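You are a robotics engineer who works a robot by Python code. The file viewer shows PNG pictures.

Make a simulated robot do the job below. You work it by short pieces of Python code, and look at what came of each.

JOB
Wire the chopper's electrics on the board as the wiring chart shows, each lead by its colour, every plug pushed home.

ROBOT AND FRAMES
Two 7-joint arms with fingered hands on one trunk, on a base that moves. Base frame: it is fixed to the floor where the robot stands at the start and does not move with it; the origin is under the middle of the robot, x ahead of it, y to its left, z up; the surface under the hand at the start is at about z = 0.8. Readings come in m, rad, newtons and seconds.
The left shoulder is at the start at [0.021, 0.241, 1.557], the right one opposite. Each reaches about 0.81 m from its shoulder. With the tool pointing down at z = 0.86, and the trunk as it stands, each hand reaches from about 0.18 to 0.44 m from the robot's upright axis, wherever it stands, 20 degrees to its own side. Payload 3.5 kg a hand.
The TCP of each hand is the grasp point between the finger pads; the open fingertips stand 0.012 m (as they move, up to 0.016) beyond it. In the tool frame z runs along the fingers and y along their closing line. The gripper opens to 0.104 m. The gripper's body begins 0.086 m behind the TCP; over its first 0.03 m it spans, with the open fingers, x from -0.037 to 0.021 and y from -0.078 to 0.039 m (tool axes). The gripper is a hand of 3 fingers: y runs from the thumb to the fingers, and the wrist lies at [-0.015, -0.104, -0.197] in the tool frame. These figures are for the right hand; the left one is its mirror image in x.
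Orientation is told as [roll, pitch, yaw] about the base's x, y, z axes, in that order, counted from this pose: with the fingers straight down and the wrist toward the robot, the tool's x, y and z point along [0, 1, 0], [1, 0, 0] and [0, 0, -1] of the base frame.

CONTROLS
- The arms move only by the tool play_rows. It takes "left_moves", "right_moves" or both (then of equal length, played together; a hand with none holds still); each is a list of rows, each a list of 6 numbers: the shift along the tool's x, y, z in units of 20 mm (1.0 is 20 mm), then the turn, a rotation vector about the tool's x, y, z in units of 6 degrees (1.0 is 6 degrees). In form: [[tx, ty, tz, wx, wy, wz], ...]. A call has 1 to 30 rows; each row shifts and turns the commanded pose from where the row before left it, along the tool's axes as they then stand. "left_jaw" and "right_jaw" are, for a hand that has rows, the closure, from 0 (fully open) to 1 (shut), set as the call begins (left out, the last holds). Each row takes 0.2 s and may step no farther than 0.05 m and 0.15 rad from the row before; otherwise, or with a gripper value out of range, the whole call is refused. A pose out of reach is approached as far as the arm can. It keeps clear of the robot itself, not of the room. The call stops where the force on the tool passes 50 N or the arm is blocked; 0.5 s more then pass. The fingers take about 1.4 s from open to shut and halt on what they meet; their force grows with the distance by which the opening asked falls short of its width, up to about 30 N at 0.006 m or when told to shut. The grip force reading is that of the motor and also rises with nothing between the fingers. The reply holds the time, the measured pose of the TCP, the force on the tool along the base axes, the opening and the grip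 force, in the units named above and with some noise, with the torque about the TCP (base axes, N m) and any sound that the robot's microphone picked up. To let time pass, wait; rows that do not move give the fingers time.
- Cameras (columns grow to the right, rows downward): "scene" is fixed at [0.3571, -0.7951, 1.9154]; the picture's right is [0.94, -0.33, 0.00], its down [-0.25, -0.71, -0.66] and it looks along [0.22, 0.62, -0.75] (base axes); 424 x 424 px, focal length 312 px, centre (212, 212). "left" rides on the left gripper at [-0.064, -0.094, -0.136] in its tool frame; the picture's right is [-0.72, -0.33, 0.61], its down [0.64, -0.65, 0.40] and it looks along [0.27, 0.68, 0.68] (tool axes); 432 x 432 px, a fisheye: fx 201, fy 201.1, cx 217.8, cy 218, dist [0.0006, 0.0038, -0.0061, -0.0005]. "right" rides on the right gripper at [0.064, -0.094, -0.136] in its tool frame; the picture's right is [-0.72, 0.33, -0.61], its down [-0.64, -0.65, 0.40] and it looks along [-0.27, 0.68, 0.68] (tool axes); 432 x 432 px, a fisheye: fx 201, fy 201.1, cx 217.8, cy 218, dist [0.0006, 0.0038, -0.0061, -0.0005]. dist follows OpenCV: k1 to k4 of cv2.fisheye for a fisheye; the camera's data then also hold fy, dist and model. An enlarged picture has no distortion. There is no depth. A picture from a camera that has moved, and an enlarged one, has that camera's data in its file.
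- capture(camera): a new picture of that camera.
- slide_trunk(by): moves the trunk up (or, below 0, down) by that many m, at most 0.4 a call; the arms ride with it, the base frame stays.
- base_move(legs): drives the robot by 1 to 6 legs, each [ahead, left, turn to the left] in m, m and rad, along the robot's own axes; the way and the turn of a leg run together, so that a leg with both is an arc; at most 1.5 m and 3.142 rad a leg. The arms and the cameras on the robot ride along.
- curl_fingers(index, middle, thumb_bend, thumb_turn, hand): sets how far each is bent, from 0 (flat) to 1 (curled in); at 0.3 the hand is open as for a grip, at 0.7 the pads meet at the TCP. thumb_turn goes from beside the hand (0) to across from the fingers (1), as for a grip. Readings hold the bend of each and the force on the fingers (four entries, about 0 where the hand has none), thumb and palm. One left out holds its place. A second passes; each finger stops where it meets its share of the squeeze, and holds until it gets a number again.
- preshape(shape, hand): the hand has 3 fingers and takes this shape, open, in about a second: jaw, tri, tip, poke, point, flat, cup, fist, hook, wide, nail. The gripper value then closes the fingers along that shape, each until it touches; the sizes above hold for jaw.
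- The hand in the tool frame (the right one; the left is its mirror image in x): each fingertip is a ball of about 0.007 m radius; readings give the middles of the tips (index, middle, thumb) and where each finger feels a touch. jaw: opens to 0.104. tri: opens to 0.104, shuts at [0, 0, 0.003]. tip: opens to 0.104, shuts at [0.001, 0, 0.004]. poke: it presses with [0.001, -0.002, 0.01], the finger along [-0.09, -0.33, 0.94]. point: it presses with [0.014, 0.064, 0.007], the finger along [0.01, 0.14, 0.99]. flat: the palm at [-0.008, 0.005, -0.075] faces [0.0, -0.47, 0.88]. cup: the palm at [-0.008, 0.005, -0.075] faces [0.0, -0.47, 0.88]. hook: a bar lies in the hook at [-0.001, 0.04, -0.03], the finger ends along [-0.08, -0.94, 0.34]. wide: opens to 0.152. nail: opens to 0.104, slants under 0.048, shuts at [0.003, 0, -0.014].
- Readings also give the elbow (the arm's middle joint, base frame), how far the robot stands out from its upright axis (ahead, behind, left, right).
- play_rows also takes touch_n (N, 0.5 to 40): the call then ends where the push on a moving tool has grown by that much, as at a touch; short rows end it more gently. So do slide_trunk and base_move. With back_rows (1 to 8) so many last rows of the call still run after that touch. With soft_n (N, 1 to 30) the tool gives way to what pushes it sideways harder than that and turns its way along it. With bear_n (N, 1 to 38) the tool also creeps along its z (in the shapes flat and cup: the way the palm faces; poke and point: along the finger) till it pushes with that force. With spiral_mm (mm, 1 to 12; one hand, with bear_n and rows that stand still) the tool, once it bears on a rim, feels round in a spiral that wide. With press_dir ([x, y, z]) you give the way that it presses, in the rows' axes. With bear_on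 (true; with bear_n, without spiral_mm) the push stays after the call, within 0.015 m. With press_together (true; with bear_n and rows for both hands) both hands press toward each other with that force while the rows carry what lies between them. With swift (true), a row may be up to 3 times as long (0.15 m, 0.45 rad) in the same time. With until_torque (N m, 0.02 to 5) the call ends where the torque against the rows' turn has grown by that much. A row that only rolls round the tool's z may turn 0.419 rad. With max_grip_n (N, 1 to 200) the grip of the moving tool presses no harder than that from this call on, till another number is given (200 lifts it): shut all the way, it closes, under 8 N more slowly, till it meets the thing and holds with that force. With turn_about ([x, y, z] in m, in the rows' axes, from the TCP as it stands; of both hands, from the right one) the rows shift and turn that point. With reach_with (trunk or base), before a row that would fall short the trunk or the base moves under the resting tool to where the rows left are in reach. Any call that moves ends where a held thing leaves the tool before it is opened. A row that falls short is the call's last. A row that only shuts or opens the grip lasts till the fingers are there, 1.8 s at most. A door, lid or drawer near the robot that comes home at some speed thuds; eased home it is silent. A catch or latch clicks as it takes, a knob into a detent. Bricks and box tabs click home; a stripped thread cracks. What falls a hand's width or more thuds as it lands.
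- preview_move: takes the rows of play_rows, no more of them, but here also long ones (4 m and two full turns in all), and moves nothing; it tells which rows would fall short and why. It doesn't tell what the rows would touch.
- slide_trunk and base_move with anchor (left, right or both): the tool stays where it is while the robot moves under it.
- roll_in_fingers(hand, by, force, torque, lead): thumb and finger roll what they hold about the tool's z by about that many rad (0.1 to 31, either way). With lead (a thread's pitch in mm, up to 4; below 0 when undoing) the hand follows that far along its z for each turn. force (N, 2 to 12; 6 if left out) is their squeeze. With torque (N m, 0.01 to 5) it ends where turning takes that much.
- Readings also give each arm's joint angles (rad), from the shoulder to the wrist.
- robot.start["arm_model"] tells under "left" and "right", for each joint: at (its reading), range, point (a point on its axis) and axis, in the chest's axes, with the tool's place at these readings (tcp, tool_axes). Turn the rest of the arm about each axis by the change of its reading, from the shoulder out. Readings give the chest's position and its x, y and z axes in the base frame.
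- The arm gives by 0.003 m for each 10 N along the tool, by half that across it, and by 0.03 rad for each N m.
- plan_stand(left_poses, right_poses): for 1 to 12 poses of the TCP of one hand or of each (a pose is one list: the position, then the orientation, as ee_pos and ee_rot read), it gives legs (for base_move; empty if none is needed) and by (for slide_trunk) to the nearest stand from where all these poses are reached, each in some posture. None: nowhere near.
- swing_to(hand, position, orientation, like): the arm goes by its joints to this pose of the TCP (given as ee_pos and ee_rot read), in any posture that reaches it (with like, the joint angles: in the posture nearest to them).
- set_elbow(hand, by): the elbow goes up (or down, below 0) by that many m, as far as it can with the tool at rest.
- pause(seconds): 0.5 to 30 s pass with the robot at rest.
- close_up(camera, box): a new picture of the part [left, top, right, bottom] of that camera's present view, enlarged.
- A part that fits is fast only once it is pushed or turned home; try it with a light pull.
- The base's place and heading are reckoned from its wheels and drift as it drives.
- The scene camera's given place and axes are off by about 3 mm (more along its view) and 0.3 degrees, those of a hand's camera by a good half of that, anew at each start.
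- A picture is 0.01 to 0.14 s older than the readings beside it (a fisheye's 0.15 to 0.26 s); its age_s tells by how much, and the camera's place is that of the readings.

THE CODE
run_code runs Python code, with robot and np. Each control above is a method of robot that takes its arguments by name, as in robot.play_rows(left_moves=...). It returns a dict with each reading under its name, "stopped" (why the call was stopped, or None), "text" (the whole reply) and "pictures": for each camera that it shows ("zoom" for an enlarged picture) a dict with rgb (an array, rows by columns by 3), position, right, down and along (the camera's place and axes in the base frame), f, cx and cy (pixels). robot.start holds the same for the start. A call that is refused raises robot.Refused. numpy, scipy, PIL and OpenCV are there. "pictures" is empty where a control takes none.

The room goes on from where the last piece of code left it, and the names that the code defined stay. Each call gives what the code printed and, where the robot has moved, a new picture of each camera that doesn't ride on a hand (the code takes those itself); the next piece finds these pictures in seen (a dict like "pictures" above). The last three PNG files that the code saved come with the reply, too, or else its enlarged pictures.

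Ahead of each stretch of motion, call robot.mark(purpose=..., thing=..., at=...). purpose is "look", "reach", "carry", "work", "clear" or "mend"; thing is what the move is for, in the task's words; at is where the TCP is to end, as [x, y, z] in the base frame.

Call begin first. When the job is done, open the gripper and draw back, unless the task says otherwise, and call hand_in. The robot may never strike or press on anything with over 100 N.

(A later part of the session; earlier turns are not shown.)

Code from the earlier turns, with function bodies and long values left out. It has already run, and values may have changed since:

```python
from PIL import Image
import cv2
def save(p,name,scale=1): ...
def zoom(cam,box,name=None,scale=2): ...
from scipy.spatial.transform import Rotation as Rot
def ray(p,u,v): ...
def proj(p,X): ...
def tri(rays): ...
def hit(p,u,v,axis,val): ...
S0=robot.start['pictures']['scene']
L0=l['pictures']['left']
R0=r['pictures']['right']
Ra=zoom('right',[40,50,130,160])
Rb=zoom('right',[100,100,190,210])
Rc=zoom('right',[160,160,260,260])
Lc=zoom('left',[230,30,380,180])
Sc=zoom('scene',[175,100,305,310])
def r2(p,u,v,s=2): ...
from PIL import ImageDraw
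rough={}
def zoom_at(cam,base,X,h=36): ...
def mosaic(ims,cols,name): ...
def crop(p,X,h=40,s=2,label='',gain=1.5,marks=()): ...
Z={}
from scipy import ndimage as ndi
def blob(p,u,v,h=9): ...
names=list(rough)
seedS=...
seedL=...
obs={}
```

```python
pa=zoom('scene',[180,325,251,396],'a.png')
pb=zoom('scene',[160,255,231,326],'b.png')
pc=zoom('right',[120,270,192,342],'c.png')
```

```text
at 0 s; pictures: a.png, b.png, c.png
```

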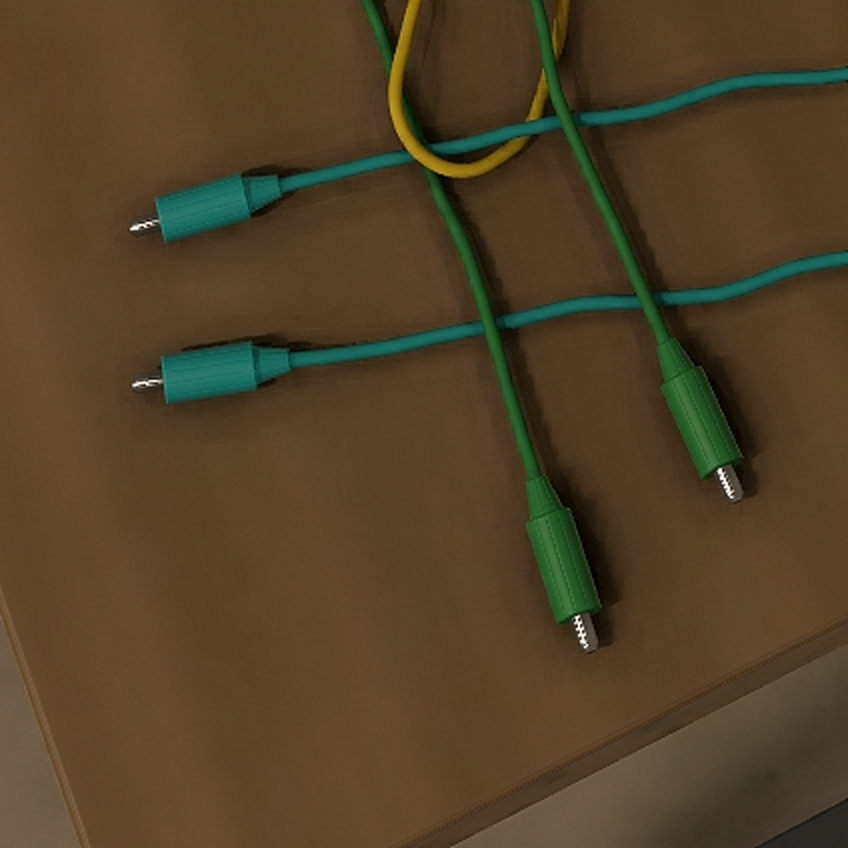

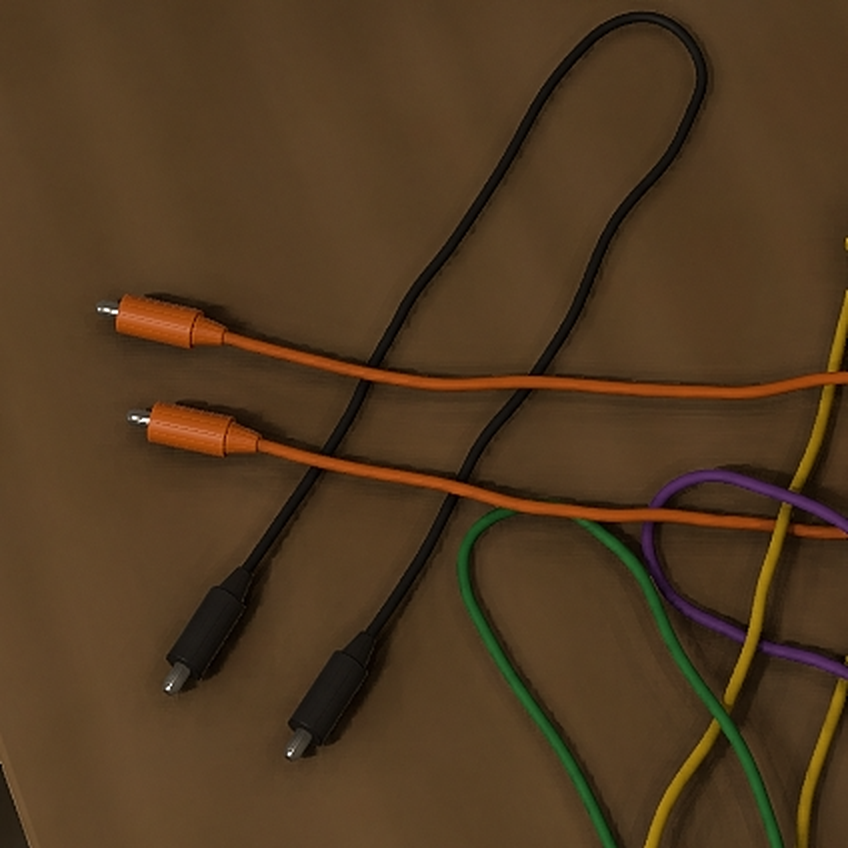

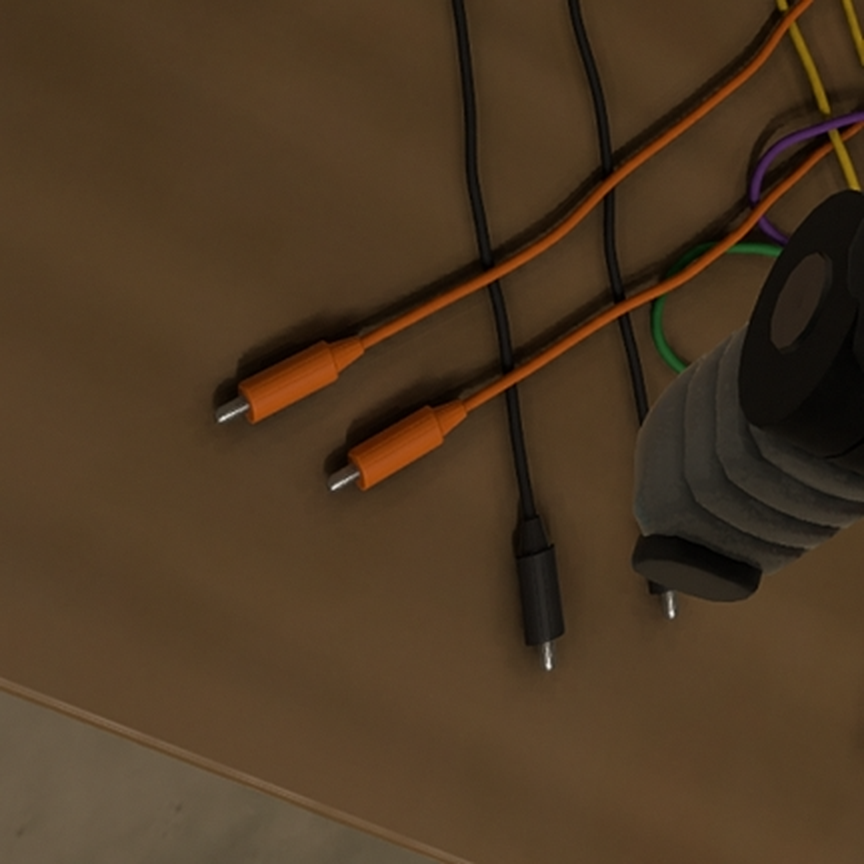

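```python
def h2(p,u,v,z=0.807,s=2): 
    o,d=r2(p,u,v,s); return o+d*(z-o[2])/d[2]
for nm,a,b in (('or1 tip',(98,309),(217,416)),('or1 front',(120,313),(246,403)),('or1 back',(196,327),(332,361)),('or1 cone',(225,338),(362,343)),('or2 tip',(128,418),(329,486)),('or2 cone',(260,444),(466,406)),('bk1 tip',(168,692),(549,669)),('bk1 cone',(247,568),(530,516)),('bk2 tip',(288,757),(672,618))):
    X,e=tri([r2(pb,*a),r2(pc,*b)]); print(nm,X,np.round(np.array(e)*1e3,1),h2(pb,*a),h2(pc,*b))
for pts in ([(130,385),(163,380),(256,366),(290,360)],[(590,652),(581,611),(549,513),(538,478)],[(738,501),(721,464),(683,372),(669,341)]):
    P=[h2(pa,*q) for q in pts]; print(np.linalg.norm(np.diff(P,axis=0),axis=1))
print(np.linalg.norm(h2(pa,560,605)-h2(pa,601,598)))
# top-down map from scene zoom tiles
def topdown(pics,x0,x1,y0,y1,res,z=0.803):
    xs=np.arange(x1,x0,-res); ys=np.arange(y1,y0,-res)
    XX,YY=np.meshgrid(xs,ys,indexing='ij'); P=np.stack([XX,YY,np.full_like(XX,z)],-1).reshape(-1,3)
    out=np.zeros((len(P),3)); best=np.zeros(len(P))
    for p in pics:
        uv=proj(p,P); H,W=p['rgb'].shape[:2]
        m=np.minimum(np.minimum(uv[:,0],W-1-uv[:,0]),np.minimum(uv[:,1],H-1-uv[:,1]))
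        m[((P-p['position'])@p['along'])<0]=-1
        im=cv2.remap(p['rgb'],uv[:,0].reshape(XX.shape).astype(np.float32),uv[:,1].reshape(XX.shape).astype(np.float32),cv2.INTER_CUBIC).reshape(-1,3)
        k=m>best; out[k]=im[k]; best[k]=m[k]
    return out.reshape(*XX.shape,3)
def grid(img,x0,x1,y0,y1,res,name,step=0.1,gain=1.4):
    im=Image.fromarray(np.clip(img*gain,0,255).astype(np.uint8)); d=ImageDraw.Draw(im)
    for x in np.arange(np.ceil(x0/step)*step,x1,step):
        r_=(x1-x)/res; d.line([0,r_,12,r_],fill=(255,255,255)); d.text((14,r_-5),'%.2f'%x,fill=(255,255,0))
        for y in np.arange(np.ceil(y0/step)*step,y1,step):
            c=(y1-y)/res; d.line([c-3,r_,c+3,r_],fill=(255,255,255)); d.line([c,r_-3,c,r_+3],fill=(255,255,255))
    for y in np.arange(np.ceil(y0/step)*step,y1,step):
        c=(y1-y)/res; d.text((c-12,2),'%.2f'%y,fill=(255,255,0))
    im.save(name)
def scene_tiles(u0=110,u1=340,v0=145,v1=400,size=90,stepp=70):
    T=[]
    for u in range(u0,u1-size+stepp,stepp):
        for v in range(v0,v1-size+stepp,stepp):
            uu=min(u,424-size);vv=min(v,424-size)
            T.append(zoom('scene',[uu,vv,uu+size,vv+size]))
    return T
T0=scene_tiles()
img=topdown(T0,0.25,0.85,-0.75,0.75,0.001); grid(img,0.25,0.85,-0.75,0.75,0.001,'a.png')
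```

```text
or1 tip [ 0.3972 -0.1594  0.7932] [1.8 1.8] [ 0.395  -0.1676  0.807 ] [ 0.3968 -0.1564  0.807 ]
or1 front [ 0.4037 -0.1644  0.7953] [1.8 1.8] [ 0.4015 -0.1714  0.807 ] [ 0.4036 -0.1618  0.807 ]
or1 back [ 0.4256 -0.1799  0.7988] [1.3 1.3] [ 0.4238 -0.1847  0.807 ] [ 0.4253 -0.1778  0.807 ]
or1 cone [ 0.4343 -0.1858  0.7969] [1.9 1.9] [ 0.4317 -0.1918  0.807 ] [ 0.434  -0.1831  0.807 ]
or2 tip [ 0.3963 -0.2021  0.7944] [1.4 1.4] [ 0.3945 -0.209   0.807 ] [ 0.3959 -0.1986  0.807 ]
or2 cone [ 0.4344 -0.2275  0.799 ] [1.6 1.6] [ 0.4323 -0.232   0.807 ] [ 0.4343 -0.2249  0.807 ]
bk1 tip [ 0.3839 -0.2979  0.7972] [0.6 0.6] [ 0.3831 -0.3023  0.807 ] [ 0.3832 -0.2937  0.807 ]
bk1 cone [ 0.418  -0.2669  0.7977] [0.6 0.6] [ 0.4169 -0.2714  0.807 ] [ 0.4168 -0.2634  0.807 ]
bk2 tip [ 0.4134 -0.3307  0.7988] [0.8 0.8] [ 0.4122 -0.3343  0.807 ] [ 0.4127 -0.3268  0.807 ]
[0.0093 0.0263 0.0097]
[0.0102 0.0257 0.0094]
[0.0103 0.0258 0.009 ]
0.011294075168578159
at 0 s; pictures: a.png
```

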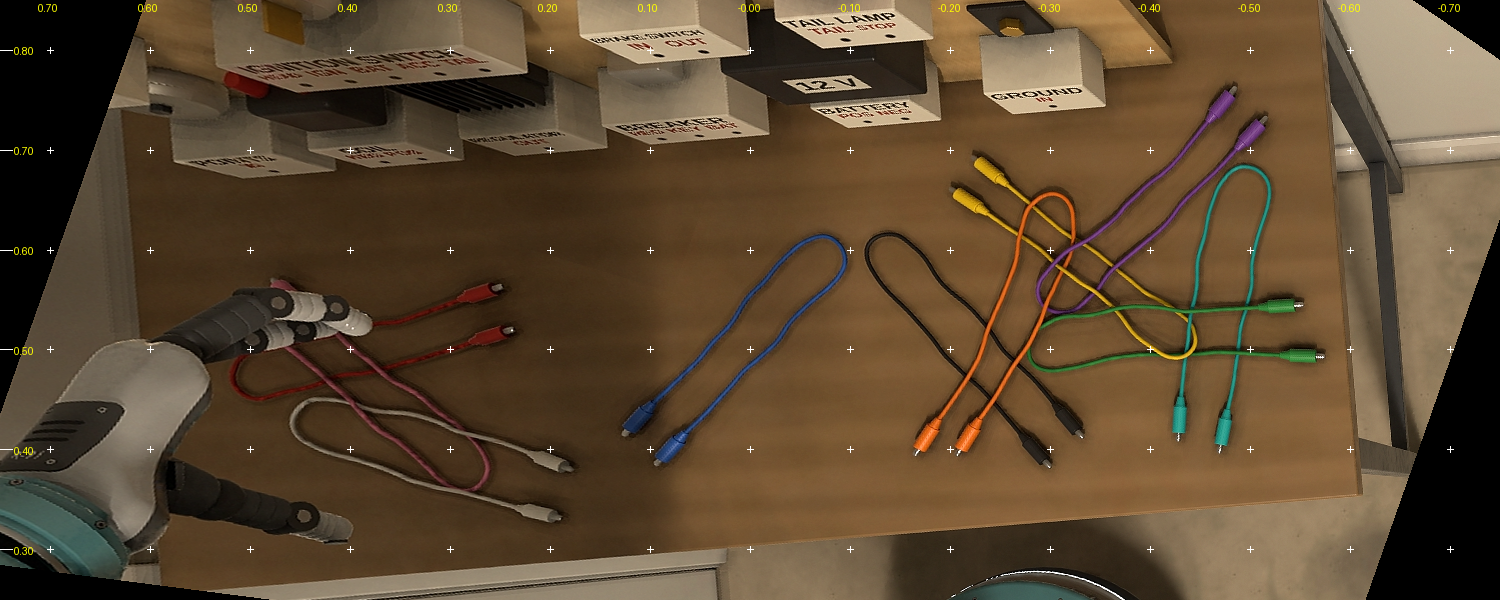

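```python
import time
AM=robot.start['arm_model']
R00=np.array([[0,1,0],[1,0,0],[0,0,-1.]]).T   # columns: tool x,y,z
def rpy2R(rpy): return Rot.from_euler('xyz',rpy).as_matrix()@R00
def R2rpy(R): return Rot.from_matrix(R@R00.T).as_euler('xyz')
def rodr(a,t):
    K=np.array([[0,-a[2],a[1]],[a[2],0,-a[0]],[-a[1],a[0],0]])
    return np.eye(3)+np.sin(t)*K+(1-np.cos(t))*K@K
MOD={}
for h in AM:
    m=AM[h]; ax=np.array(m['axis']); ax/=np.linalg.norm(ax,axis=1)[:,None]
    MOD[h]=dict(at=np.array(m['at']),rng=np.array(m['range']),pt=np.array(m['point']),ax=ax,tcp=np.array(m['tcp']),R=np.array(m['tool_axes']).T)
def fk(h,q):
    m=MOD[h]; R=np.eye(3); t=np.zeros(3); P=[];A=[]
    for i in range(7):
        P.append(R@m['pt'][i]+t); A.append(R@m['ax'][i])
        Ri=rodr(m['ax'][i],q[i]-m['at'][i]); t=R@(m['pt'][i]-Ri@m['pt'][i])+t; R=R@Ri
    return R@m['tcp']+t,R@m['R'],np.array(P),np.array(A)
for h in MOD:
    p,R,P,A=fk(h,MOD[h]['at']); print(h,p); print(R.T@(P-p).T)
    p,R,P,A=fk(h,np.zeros(7)); print(p);print(R);print(P);print(A)
pz=zoom('scene',[110,130,190,210],'a.png')
pz=zoom('scene',[0,40,220,400],'b.png')
pz=zoom('right',[190,160,330,340],'c.png')
```

```text
left [ 0.3403  0.2805 -0.2747]
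[[-0.1073 -0.0403  0.0055  0.1135  0.0885  0.0151  0.0151]
 [-0.32   -0.32   -0.3205 -0.2929 -0.2169 -0.1044 -0.0714]
 [-0.2749 -0.275  -0.197  -0.0154 -0.0638 -0.1973 -0.1534]]
[-0.0153  0.2253 -0.8003]
[[-0.0001  0.7987 -0.6018]
 [ 1.      0.     -0.0002]
 [-0.0001 -0.6018 -0.7987]]
[[ 0.02    0.1735  0.    ]
 [ 0.02    0.2405  0.    ]
 [ 0.02    0.2405 -0.0905]
 [ 0.0487  0.2405 -0.3016]
 [ 0.0199  0.2405 -0.3906]
 [ 0.02    0.2405 -0.5799]
 [ 0.02    0.2404 -0.6349]]
[[ 0.     -1.      0.    ]
 [ 1.      0.     -0.    ]
 [ 0.     -0.      1.    ]
 [-0.     -1.      0.0001]
 [-0.0001  0.      1.    ]
 [-0.     -1.      0.0002]
 [-0.      0.0001  1.    ]]
right [ 0.3971 -0.1    -0.2671]
[[-0.0735 -0.1405 -0.155  -0.1727 -0.118  -0.0151 -0.0151]
 [-0.3766 -0.3766 -0.3398 -0.2314 -0.1751 -0.1045 -0.0714]
 [-0.2679 -0.2679 -0.1865 -0.0039 -0.055  -0.1973 -0.1533]]
[-0.0152 -0.2254 -0.8006]
[[-0.0001  0.7986 -0.6018]
 [ 1.      0.     -0.0001]
 [-0.0001 -0.6018 -0.7986]]
[[ 0.02   -0.1735  0.    ]
 [ 0.02   -0.2405  0.    ]
 [ 0.02   -0.2405 -0.0905]
 [ 0.0487 -0.2406 -0.3016]
 [ 0.02   -0.2406 -0.3908]
 [ 0.0201 -0.2405 -0.5801]
 [ 0.0201 -0.2405 -0.6351]]
[[ 0.     -1.      0.    ]
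 [-1.      0.     -0.    ]
 [ 0.0001 -0.0001 -1.    ]
 [ 0.     -1.      0.0001]
 [ 0.0001 -0.0001 -1.    ]
 [ 0.     -1.      0.0001]
 [ 0.     -0.0001 -1.    ]]
at 0 s; pictures: a.png, b.png, c.png
```

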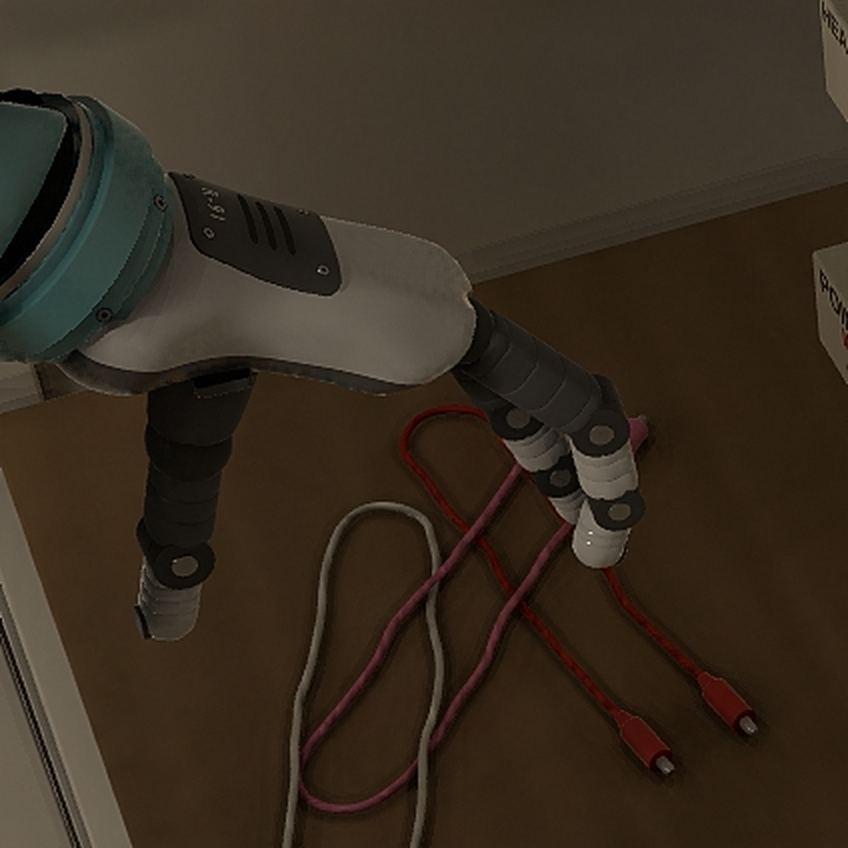

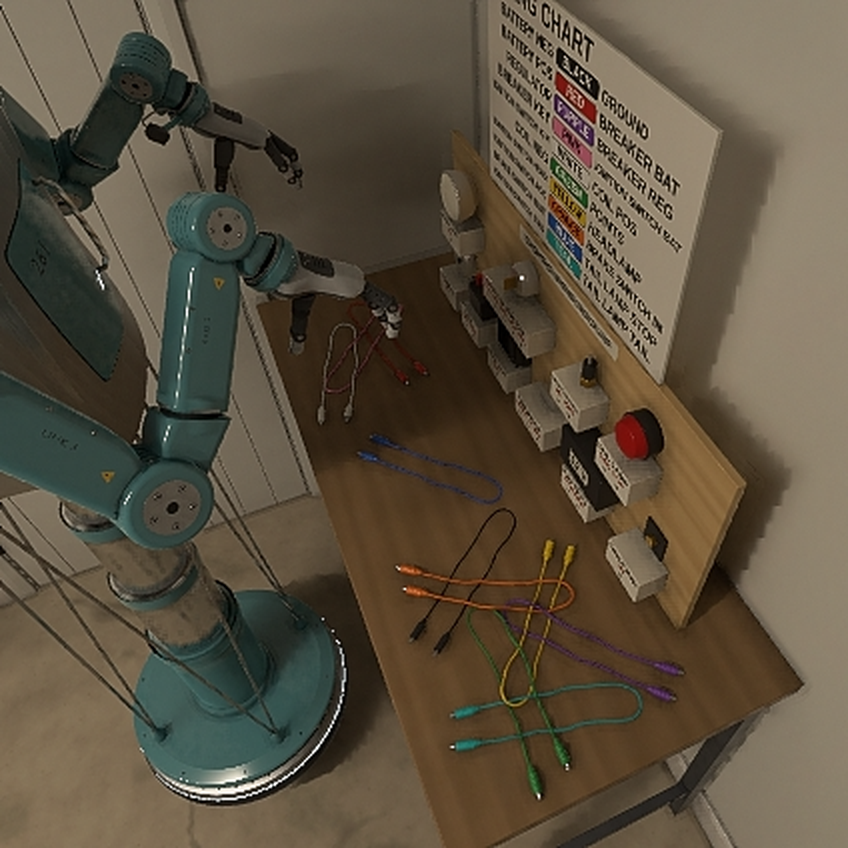

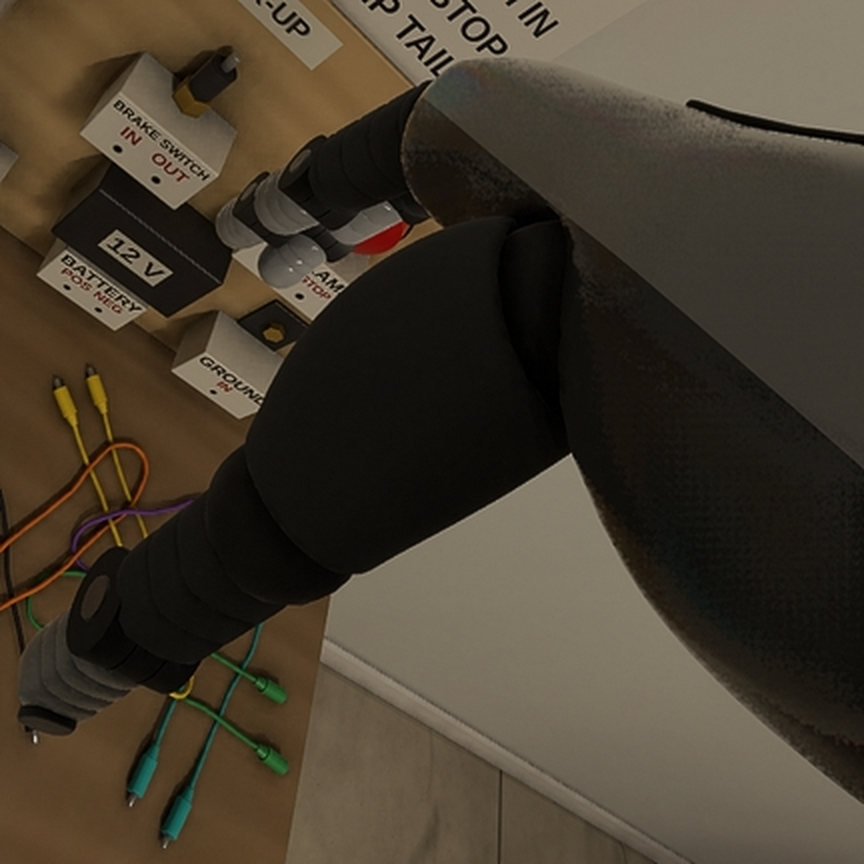

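```python
Sb=zoom('scene',[0,40,220,400])
def hs(p,u,v,ax,val,s=2):
    o,d=r2(p,u,v,s); return o+d*(val-o[ax])/d[ax]
print('floor/wall left',[hs(Sb,u,v,2,0) for u,v in ((5,605),(70,572),(300,497))])
print('table corners',[hs(Sb,u,v,2,0.795) for u,v in ((256,307),(802,686),(442,845))])
print('base rim',[hs(Sb,u,v,2,0.1) for u,v in ((345,680),(240,803),(135,730))])
pa=zoom('scene',[200,270,271,341],'a.png')
pb=zoom('left',[225,225,355,325],'b.png')
pc=zoom('scene',[240,210,320,310],'c.png')
```

```text
floor/wall left [array([-0.6376,  0.5408,  0.    ]), array([-0.4693,  0.5897,  0.    ]), array([ 0.1989,  0.6285, -0.    ])]
table corners [array([0.2551, 0.5921, 0.795 ]), array([ 0.9261, -0.5593,  0.795 ]), array([ 0.3516, -0.5797,  0.795 ])]
base rim [array([ 0.2231, -0.0249,  0.1   ]), array([-0.0527, -0.2182,  0.1   ]), array([-0.2691,  0.0232,  0.1   ])]
at 0 s; pictures: a.png, b.png, c.png
```

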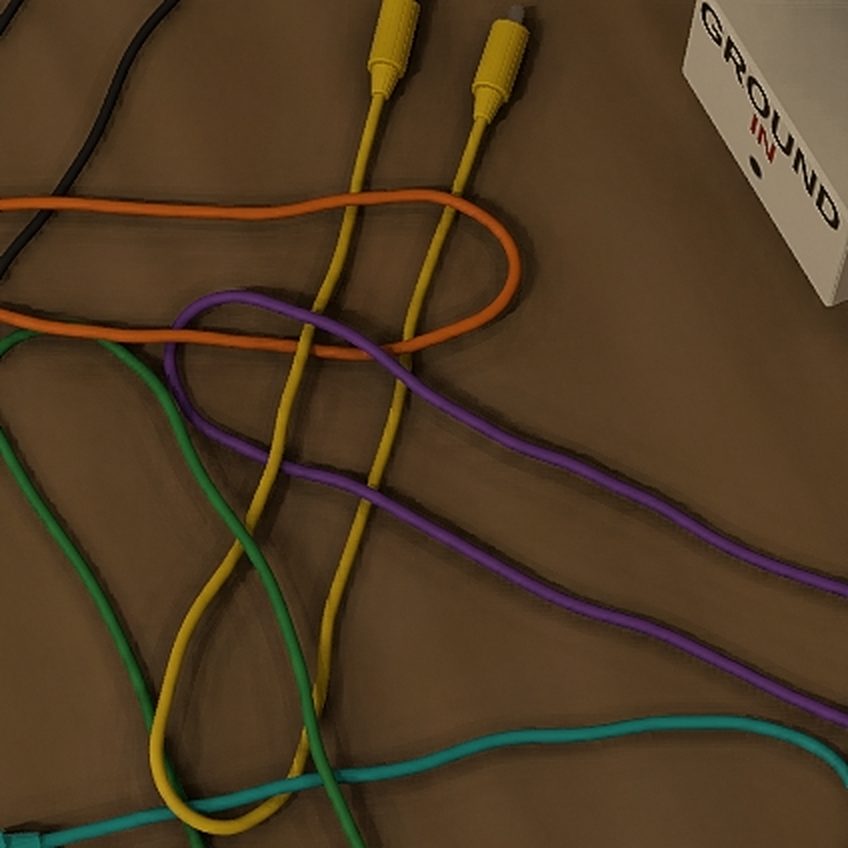

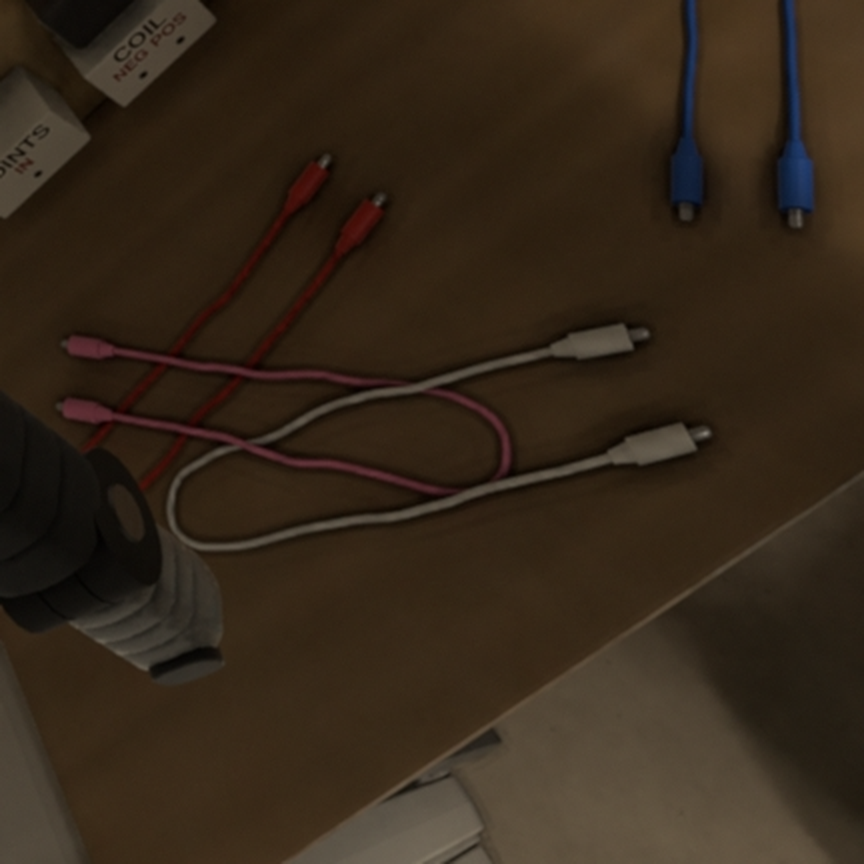

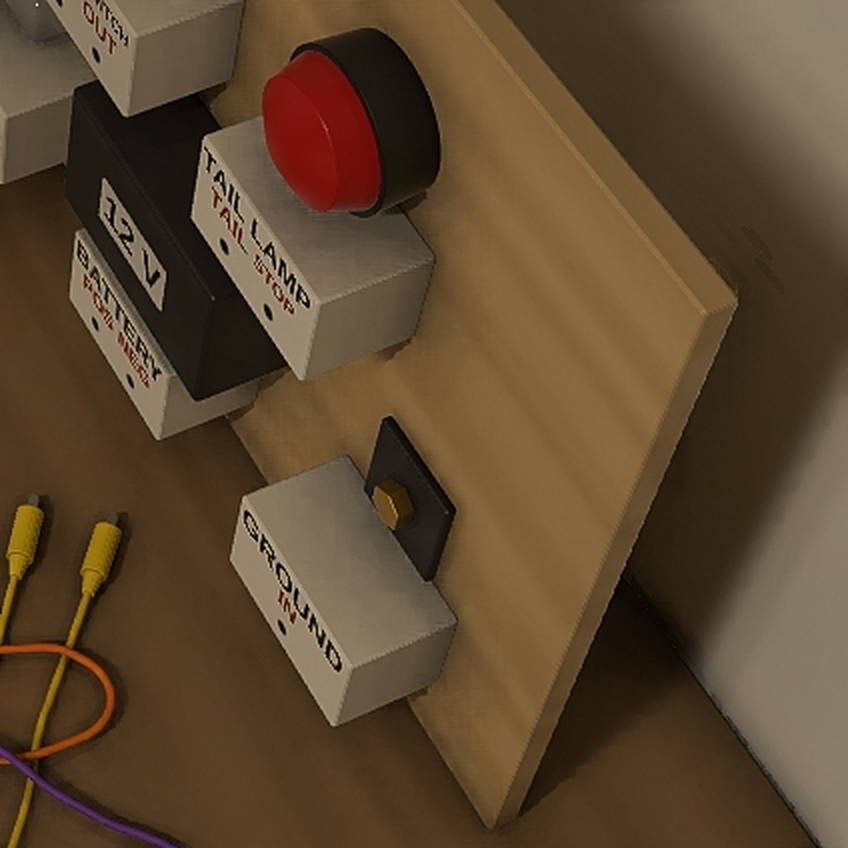

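```python
SOCK={}
for nm in names:
    SOCK[nm]=tri([ray(p,u,v) for c,p,u,v in obs[nm]])[0]
Pm=np.array([SOCK[n] for n in names]); c_=np.polyfit(Pm[:,1],Pm[:,0],1); BY=-np.arctan(c_[0]); print('board yaw',np.degrees(BY),c_)
U=np.array([np.cos(BY),np.sin(BY),0]); V=np.array([-np.sin(BY),np.cos(BY),0]); UP=np.array([0,0,1.])
for n in names: print(n,round(SOCK[n]@U,4),round(SOCK[n]@V,4),round(SOCK[n][2],4))
CS={'right':1,'left':-1}
def graspR(h,yaw,th,opt=1,roll=0.0):
    s=CS[h]*opt; d=np.array([np.cos(yaw),np.sin(yaw),0]); dn=-UP
    x=s*(np.cos(th)*d-np.sin(th)*dn); z=np.sin(th)*d+np.cos(th)*dn
    return rodr(d,roll)@np.stack([x,np.cross(z,x),z],1)
def ik(h,p,R,q0,iters=60,pref=None):
    m=MOD[h]; q=np.array(q0,float); lo=m['rng'][:,0]+0.03; hi=m['rng'][:,1]-0.03
    for it in range(iters):
        pp,RR,P,A=fk(h,q)
        e=np.r_[p-pp,0.25*Rot.from_matrix(R@RR.T).as_rotvec()]
        J=np.vstack([np.cross(A,pp-P).T,0.25*A.T])
        Ji=J.T@np.linalg.inv(J@J.T+1e-4*np.eye(6))
        mid=(lo+hi)/2; g=-((q-mid)/((hi-lo)/2))**5*0.15
        if pref is not None: g=g+0.05*(pref-q)
        dq=Ji@e+(np.eye(7)-Ji@J)@g
        dq*=min(1,0.3/np.abs(dq).max()); q=np.clip(q+dq,lo,hi)
        if np.linalg.norm(e)<2e-4 and it>8: break
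    pp,RR,P,A=fk(h,q)
    return q,np.linalg.norm(np.r_[p-pp,0.25*Rot.from_matrix(R@RR.T).as_rotvec()]),P
def Rz(a): return rodr(UP,a)
def ikw(h,p,R,stand,q0,**k):
    bx,by,hd,cz=stand; Rc=Rz(hd); c=np.array([bx,by,cz])
    q,e,P=ik(h,Rc.T@(p-c),Rc.T@R,q0,**k); return q,e,P@Rc.T+c
TH=np.radians(42)
for stand in ([0.12,-0.1,BY,1.27],[0.12,0.0,BY,1.27],[0.12,0.1,BY,1.27],[0.12,0.0,BY,1.35]):
    print(stand)
    for nm,p,yaw in (('neg',SOCK['neg']-0.016*U,BY),('ground',SOCK['ground']-0.016*U,BY),('stop',SOCK['stop']-0.016*U,BY),('bk1',np.array([0.402,-0.281,0.803]),np.radians(-137.7))):
        for h in ('right','left'):
            q,e,P=ikw(h,p,graspR(h,yaw,TH),stand,MOD[h]['at'])
            print('  ',nm,h,q.round(2),round(e,4),'elbow',P[3].round(2),'wrist',P[5].round(2))
```

```text
board yaw 4.712815177044244 [-0.0824  0.701 ]
head 0.6968 0.3235 1.0362
points 0.6982 0.3672 0.8543
cneg 0.699 0.2587 0.8568
cpos 0.7005 0.2237 0.859
ihead 0.6986 0.138 1.0353
iign 0.6986 0.1021 1.035
ibat 0.6987 0.0661 1.0349
iacc 0.6987 0.0302 1.0348
itail 0.6987 -0.0057 1.0349
reg 0.6963 0.1007 0.8598
breg 0.7001 -0.0076 0.8585
bkey 0.7 -0.0438 0.8584
bbat 0.6997 -0.0798 0.8585
pos 0.6992 -0.2061 0.8588
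neg 0.699 -0.2421 0.8589
bin 0.6984 -0.146 1.0349
bout 0.6982 -0.1821 1.0349
stop 0.6976 -0.3321 1.0353
ground 0.6992 -0.3837 0.8567
tail 0.6966 -0.2976 1.035
[0.12, -0.1, np.float64(0.08225414187738155), 1.27]
   neg right [ 0.49 -0.25 -0.4   1.01 -0.94 -1.36  2.41] 0.0001 elbow [ 0.31 -0.24  1.03] wrist [ 0.55 -0.09  1.  ]
   neg left [ 0.8  -0.37 -0.57  0.36 -0.87 -1.61  2.84] 0.2973 elbow [0.34 0.04 1.1 ] wrist [ 0.57 -0.08  0.97]
   ground right [ 0.36 -0.06 -0.16  1.29 -0.83 -1.19  2.13] 0.0 elbow [ 0.29 -0.3   1.  ] wrist [ 0.56 -0.23  0.99]
   ground left [ 0.86 -0.37 -0.66  0.16 -0.8  -1.68  2.96] 0.4931 elbow [0.35 0.03 1.11] wrist [ 0.56 -0.06  0.95]
   stop right [ 0.54 -0.14 -0.26  1.65 -0.81 -1.66  1.81] 0.0 elbow [ 0.33 -0.27  1.03] wrist [ 0.56 -0.18  1.17]
   stop left [ 1.3  -0.37 -0.75  0.06 -0.39 -1.79  2.87] 0.4616 elbow [0.4  0.04 1.22] wrist [ 0.66 -0.04  1.14]
   bk1 right [ 0.67  0.33 -1.02  0.98  1.39 -1.96 -1.41] 0.0001 elbow [ 0.36 -0.4   1.05] wrist [ 0.58 -0.26  0.94]
   bk1 left [ 0.32 -0.17 -0.85  1.12  0.96 -0.9  -0.16] 0.0001 elbow [0.24 0.08 1.  ] wrist [ 0.44 -0.11  0.94]
[0.12, 0.0, np.float64(0.08225414187738155), 1.27]
   neg right [ 0.35 -0.11 -0.24  1.29 -0.87 -1.26  2.19] 0.0 elbow [ 0.29 -0.19  1.  ] wrist [ 0.55 -0.09  1.  ]
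   neg left [ 0.78 -0.37 -0.59  0.36 -0.87 -1.78  2.86] 0.4258 elbow [0.34 0.13 1.09] wrist [0.56 0.02 0.97]
   ground right [ 0.32  0.05  0.03  1.36 -0.69 -1.05  1.95] 0.0 elbow [ 0.28 -0.24  0.99] wrist [ 0.56 -0.23  0.99]
   ground left [ 0.83 -0.37 -0.68  0.16 -0.8  -1.83  2.97] 0.6156 elbow [0.35 0.13 1.1 ] wrist [0.55 0.04 0.94]
   stop right [ 0.49 -0.01 -0.07  1.77 -0.67 -1.58  1.65] 0.0 elbow [ 0.33 -0.22  1.02] wrist [ 0.56 -0.18  1.17]
   stop left [ 1.25 -0.37 -0.62  0.06 -0.57 -1.86  2.92] 0.5746 elbow [0.4  0.14 1.2 ] wrist [0.65 0.06 1.11]
   bk1 right [ 0.66  0.55 -1.06  1.02  1.45 -1.95 -1.57] 0.0001 elbow [ 0.35 -0.36  1.07] wrist [ 0.58 -0.26  0.94]
   bk1 left [ 0.63 -0.37 -1.33  0.56  1.5  -0.54 -0.23] 0.0598 elbow [0.3  0.12 1.06] wrist [ 0.45 -0.07  0.92]
[0.12, 0.1, np.float64(0.08225414187738155), 1.27]
   neg right [ 0.29  0.01 -0.05  1.41 -0.75 -1.13  2.01] 0.0 elbow [ 0.27 -0.13  0.99] wrist [ 0.55 -0.09  1.  ]
   neg left [ 0.76 -0.37 -0.61  0.36 -0.87 -1.95  2.86] 0.5509 elbow [0.34 0.23 1.09] wrist [0.55 0.11 0.96]
   ground right [ 0.33  0.17  0.22  1.3  -0.52 -0.91  1.77] 0.0 elbow [ 0.29 -0.18  1.  ] wrist [ 0.56 -0.23  0.99]
   ground left [ 0.82 -0.37 -0.81  0.19 -0.72 -1.87  2.96] 0.7015 elbow [0.34 0.23 1.1 ] wrist [0.55 0.13 0.94]
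   stop right [ 0.47  0.14  0.13  1.78 -0.48 -1.48  1.52] 0.0 elbow [ 0.32 -0.17  1.02] wrist [ 0.56 -0.18  1.17]
   stop left [ 1.22 -0.37 -0.59  0.06 -0.62 -1.87  2.97] 0.6757 elbow [0.4  0.24 1.2 ] wrist [0.65 0.16 1.1 ]
   bk1 right [ 0.67  0.68 -1.06  0.9   1.4  -1.96 -1.83] 0.0001 elbow [ 0.34 -0.29  1.08] wrist [ 0.58 -0.26  0.94]
   bk1 left [ 2.94 -0.17 -0.53  0.06  1.47 -1.94 -2.97] 1.22 elbow [0.16 0.28 1.56] wrist [0.23 0.25 1.83]
[0.12, 0.0, np.float64(0.08225414187738155), 1.35]
   neg right [ 0.41 -0.13 -0.22  0.91 -1.   -1.06  2.47] 0.0001 elbow [ 0.3  -0.18  1.09] wrist [ 0.55 -0.09  1.  ]
   neg left [ 0.74 -0.37 -0.63  0.19 -0.9  -1.44  2.97] 0.4019 elbow [0.33 0.13 1.16] wrist [0.53 0.03 0.99]
   ground right [ 0.37  0.03  0.07  1.   -0.88 -0.81  2.2 ] 0.0 elbow [ 0.29 -0.24  1.08] wrist [ 0.56 -0.23  0.99]
   ground left [ 0.73 -0.37 -0.67  0.18 -0.9  -1.63  2.97] 0.5815 elbow [0.33 0.13 1.16] wrist [0.52 0.03 0.98]
   stop right [ 0.37  0.   -0.08  1.64 -0.68 -1.39  1.81] 0.0 elbow [ 0.29 -0.23  1.08] wrist [ 0.56 -0.18  1.17]
   stop left [ 0.93 -0.37 -0.65  0.38 -0.75 -1.98  2.86] 0.5275 elbow [0.36 0.14 1.21] wrist [0.6  0.01 1.12]
   bk1 right [ 0.74  0.22 -1.13  0.28  1.3  -1.76 -1.99] 0.0033 elbow [ 0.37 -0.26  1.14] wrist [ 0.58 -0.26  0.94]
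   bk1 left [ 0.53 -0.37 -1.02  0.09  1.67 -0.53 -0.87] 0.2007 elbow [0.28 0.12 1.12] wrist [0.42 0.03 0.89]
at 0 s; pictures: none, as the robot has not moved
```

```python
pa=zoom('scene',[180,344,300,424],'a.png')
pb=zoom('left',[270,260,420,400],'b.png')
TL=[zoom('left',b) for b in ([225,225,305,305],[280,225,360,305],[225,260,305,340],[280,260,360,340])]
img=topdown(TL,0.28,0.68,0.05,0.6,0.0006,z=0.798); grid(img,0.28,0.68,0.05,0.6,0.0006,'c.png',step=0.05,gain=2)
```

```text
at 0 s; pictures: a.png, b.png, c.png
```

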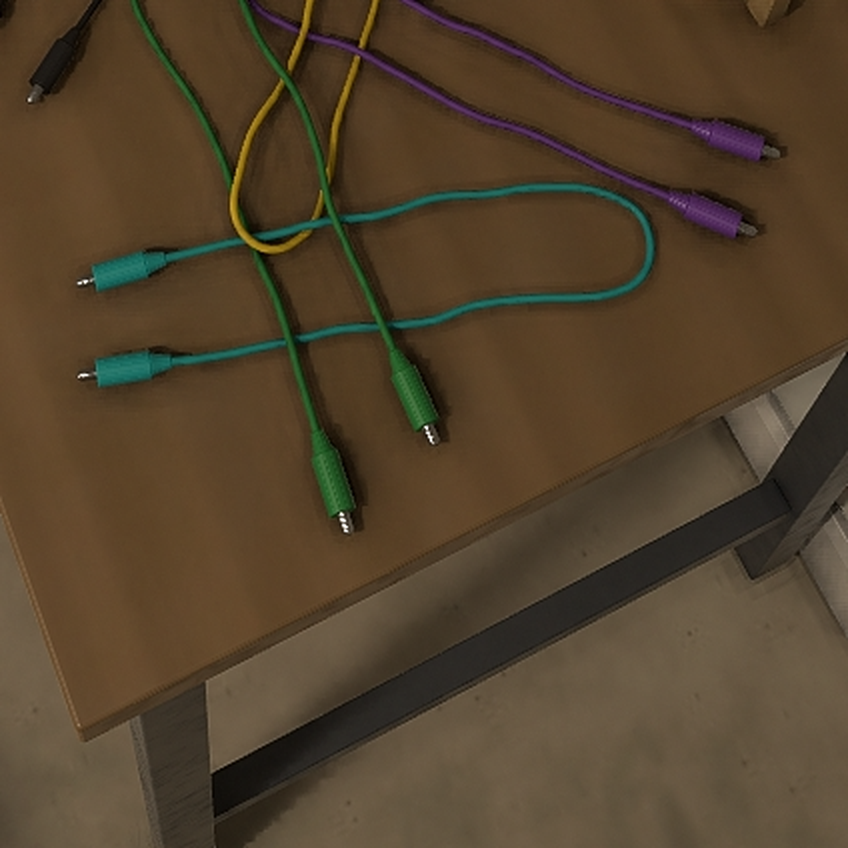

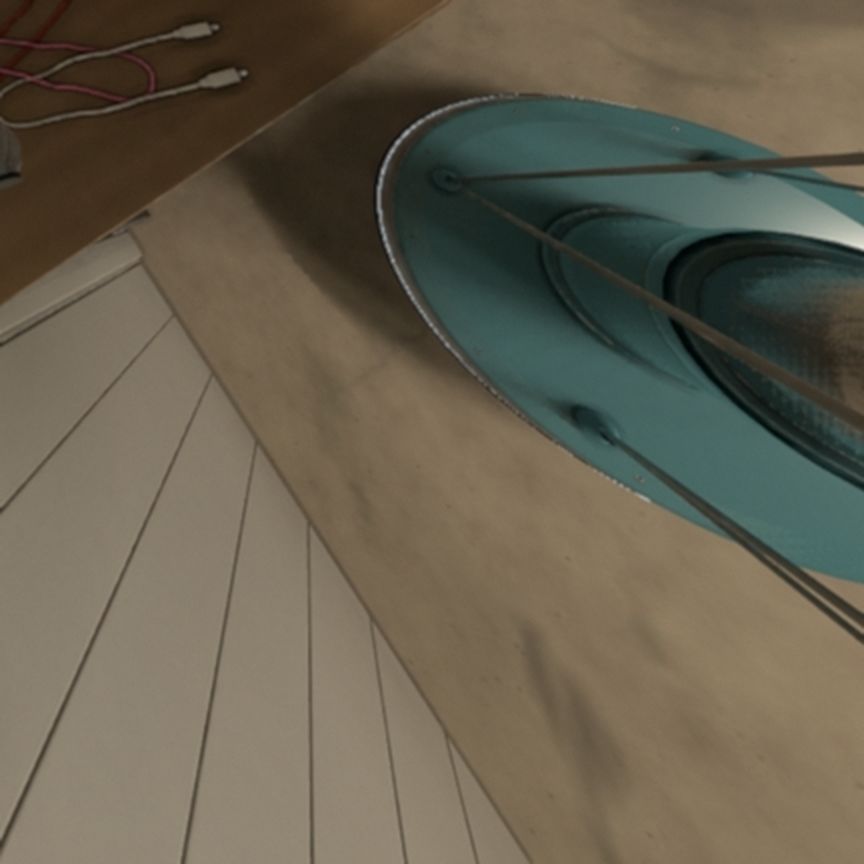

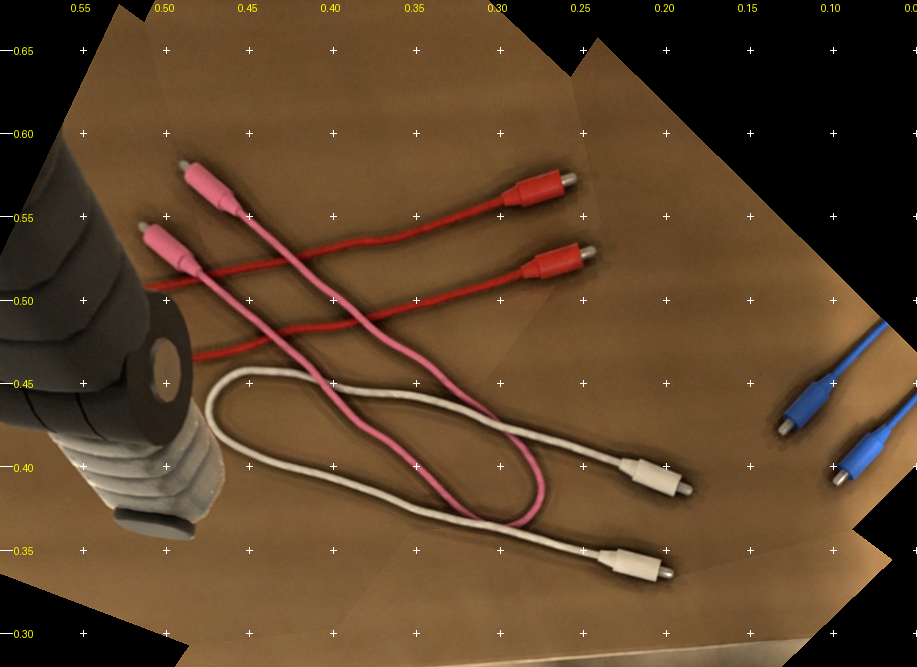

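```python
st=robot.start
LOG=[]
def upd(r_):
    global st
    st=r_; LOG.append({k:v for k,v in r_.items() if k not in('pictures','text')}); return r_
def pose(h,s=None):
    s=s or st; return np.array(s[h+'_ee_pos'],float),rpy2R(s[h+'_ee_rot'])
def stand_now():
    c=st['chest position']; a=np.array(st['chest axes']); return [c[0],c[1],np.arctan2(a[0][1],a[0][0]),c[2]]
def show(h,s=None):
    s=s or st
    print('t',s['time'],'stopped',s['stopped'],'| pos',np.array(s[h+'_ee_pos']),'rot',np.array(s[h+'_ee_rot']),'F',s[h+'_ft_force'],'w',s[h+'_gripper_width'],'grip',s[h+'_finger_force'],s[h+'_finger forces'])
    extra=[ln for ln in s['text'].split('\n') if not ln.startswith(('left_','right_','time','trunk tr','robot x','stands','chest'))]
    if extra: print('  ',' / '.join(extra)[:600])
def margin(h,q):
    r_=MOD[h]['rng']; return np.minimum(q-r_[:,0],r_[:,1]-q)
ZT=0.795
tasks=[('bk1',np.array([0.402,-0.281,0.803]),np.radians(-137.7)),('bk2',np.array([0.431,-0.314,0.803]),np.radians(-140)),('neg',SOCK['neg']-0.016*U,BY),('ground',SOCK['ground']-0.016*U,BY)]
res=[]
for th in (38,):
  for bu in (0.08,0.11,0.14):
    for bv in (-0.2,-0.1,0.0):
      for cz in (1.22,1.27,1.32):
        b=bu*U+bv*V; stand=[b[0],b[1],BY,cz]; out=[]
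        for nm,p,yaw in tasks:
            q,e,P=ikw('right',p,graspR('right',yaw,np.radians(th)),stand,MOD['right']['at'])
            mg=margin('right',q); mg[3]=min(mg[3],(q[3]-0.3)/2)
            out.append(mg.min()-20*e)
        res.append((min(out),th,bu,bv,cz,np.round(out,2)))
for r_ in sorted(res,key=lambda x:-x[0])[:10]: print(r_)
print('leg',hs(pa,135,716,2,0.5),hs(pa,207,685,2,0.5))
```

```text
(np.float64(0.1516880573056054), 38, 0.14, -0.1, 1.32, array([0.17, 0.15, 0.16, 0.36]))
(np.float64(0.12311812974643274), 38, 0.14, 0.0, 1.32, array([0.12, 0.13, 0.31, 0.47]))
(np.float64(0.08309085717311188), 38, 0.14, -0.1, 1.22, array([0.12, 0.08, 0.17, 0.37]))
(np.float64(0.07914456931430763), 38, 0.11, -0.1, 1.32, array([0.16, 0.08, 0.14, 0.35]))
(np.float64(0.06646565160014324), 38, 0.14, -0.1, 1.27, array([0.11, 0.07, 0.18, 0.37]))
(np.float64(0.06215531589254001), 38, 0.08, -0.1, 1.27, array([0.06, 0.06, 0.14, 0.35]))
(np.float64(0.05544345348552964), 38, 0.11, -0.1, 1.22, array([0.09, 0.06, 0.16, 0.36]))
(np.float64(0.05157696615944176), 38, 0.11, -0.1, 1.27, array([0.07, 0.05, 0.16, 0.36]))
(np.float64(0.048149516536005375), 38, 0.08, -0.1, 1.22, array([0.06, 0.05, 0.15, 0.35]))
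(np.float64(0.04745448445834316), 38, 0.14, 0.0, 1.27, array([0.07, 0.05, 0.31, 0.48]))
leg [ 0.3863 -0.5602  0.5   ] [ 0.4287 -0.5594  0.5   ]
at 0 s; pictures: none, as the robot has not moved
```

```python
robot.mark(purpose='reach',thing='black lead',at=[0.402,-0.281,0.803])
upd(robot.slide_trunk(by=-0.257)); show('right')
upd(robot.preshape(shape='tip',hand='right')); print(st['text'])
pa=zoom('scene',[0,120,200,380],'a.png')
def cap(h): return robot.capture(camera=h)['pictures'][h]
R1=cap('right'); L1=cap('left')
pc=zoom('right',[190,160,330,340],'c.png')
pb=zoom_at('scene',S0,pose('right')[0]+[0,0,0.04],40); save(pb,'b.png',2)
```

```text
t 3.7 stopped None | pos [ 0.3978 -0.0999  1.0317] rot [-0.001 -0.001  0.   ] F [0.9, -0.4, -0.6] w 0.1039 grip 0.0 [0.1, 0.0, 0.0, 0.1, 0.1, 0.0]
time: 4.6
left_ee_pos: [0.3455, 0.2808, 1.0046]
left_ee_rot: [-0.001, 0.061, 0.001]
left_ft_force: [-0.3, -0.2, 0.4]
left_wrist_torque: [-0.02, 0.0, 0.0]
left_gripper_width: 0.1038
left_finger_force: 0.1
left_shape: jaw
left_bend: [0.3, 0.3, 0.3, 0.97]
left_finger forces: [0.0, 0.0, 0.0, 0.0, 0.1, 0.0]
left_fingertips: [[-0.0068, 0.0581, 0.0032], [0.0098, 0.0587, 0.0042], [0.0, -0.0588, 0.0019]]
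left_joint angles: [-0.005, 0.628, 0.005, 2.51, 0.497, -1.73, 0.501]
left_elbow: [0.0547, 0.419, 1.0535]
right_ee_pos: [0.3983, -0.0998, 1.0319]
right_ee_rot: [-0.001, -0.001, 0.0]
right_ft_force: [0.5, 0.3, 0.5]
right_wrist_torque: [-0.01, 0.0, -0.01]
right_gripper_width: 0.0978
right_finger_force: 0.0
right_shape: tip
right_bend: [0.31, 0.9, 0.3, 0.97]
right_finger forces: [0.1, 0.0, 0.0, 0.1, 0.0, 0.0]
right_fingertips: [[0.0004, 0.0581, 0.0023], [-0.009, -0.0035, -0.0427], [0.0006, -0.0593, 0.002]]
right_joint angles: [0.356, 0.023, -0.529, 2.309, -0.173, -1.986, 0.438]
right_elbow: [0.1545, -0.2308, 1.0176]
trunk travel left (down, up): [-0.394, 0.36]
robot x, y, heading: [0.0016, 0.0008, 0.004]
stands out: [0.464, 0.24, 0.491, 0.303]
chest position: [0.0225, 0.0002, 1.2996]
chest axes: [[0.9979, 0.0, -0.0646], [0.0, 1.0, 0.0], [0.0646, 0.0, 0.9979]]
at 5 s; pictures: scene, a.png, c.png, b.png
```

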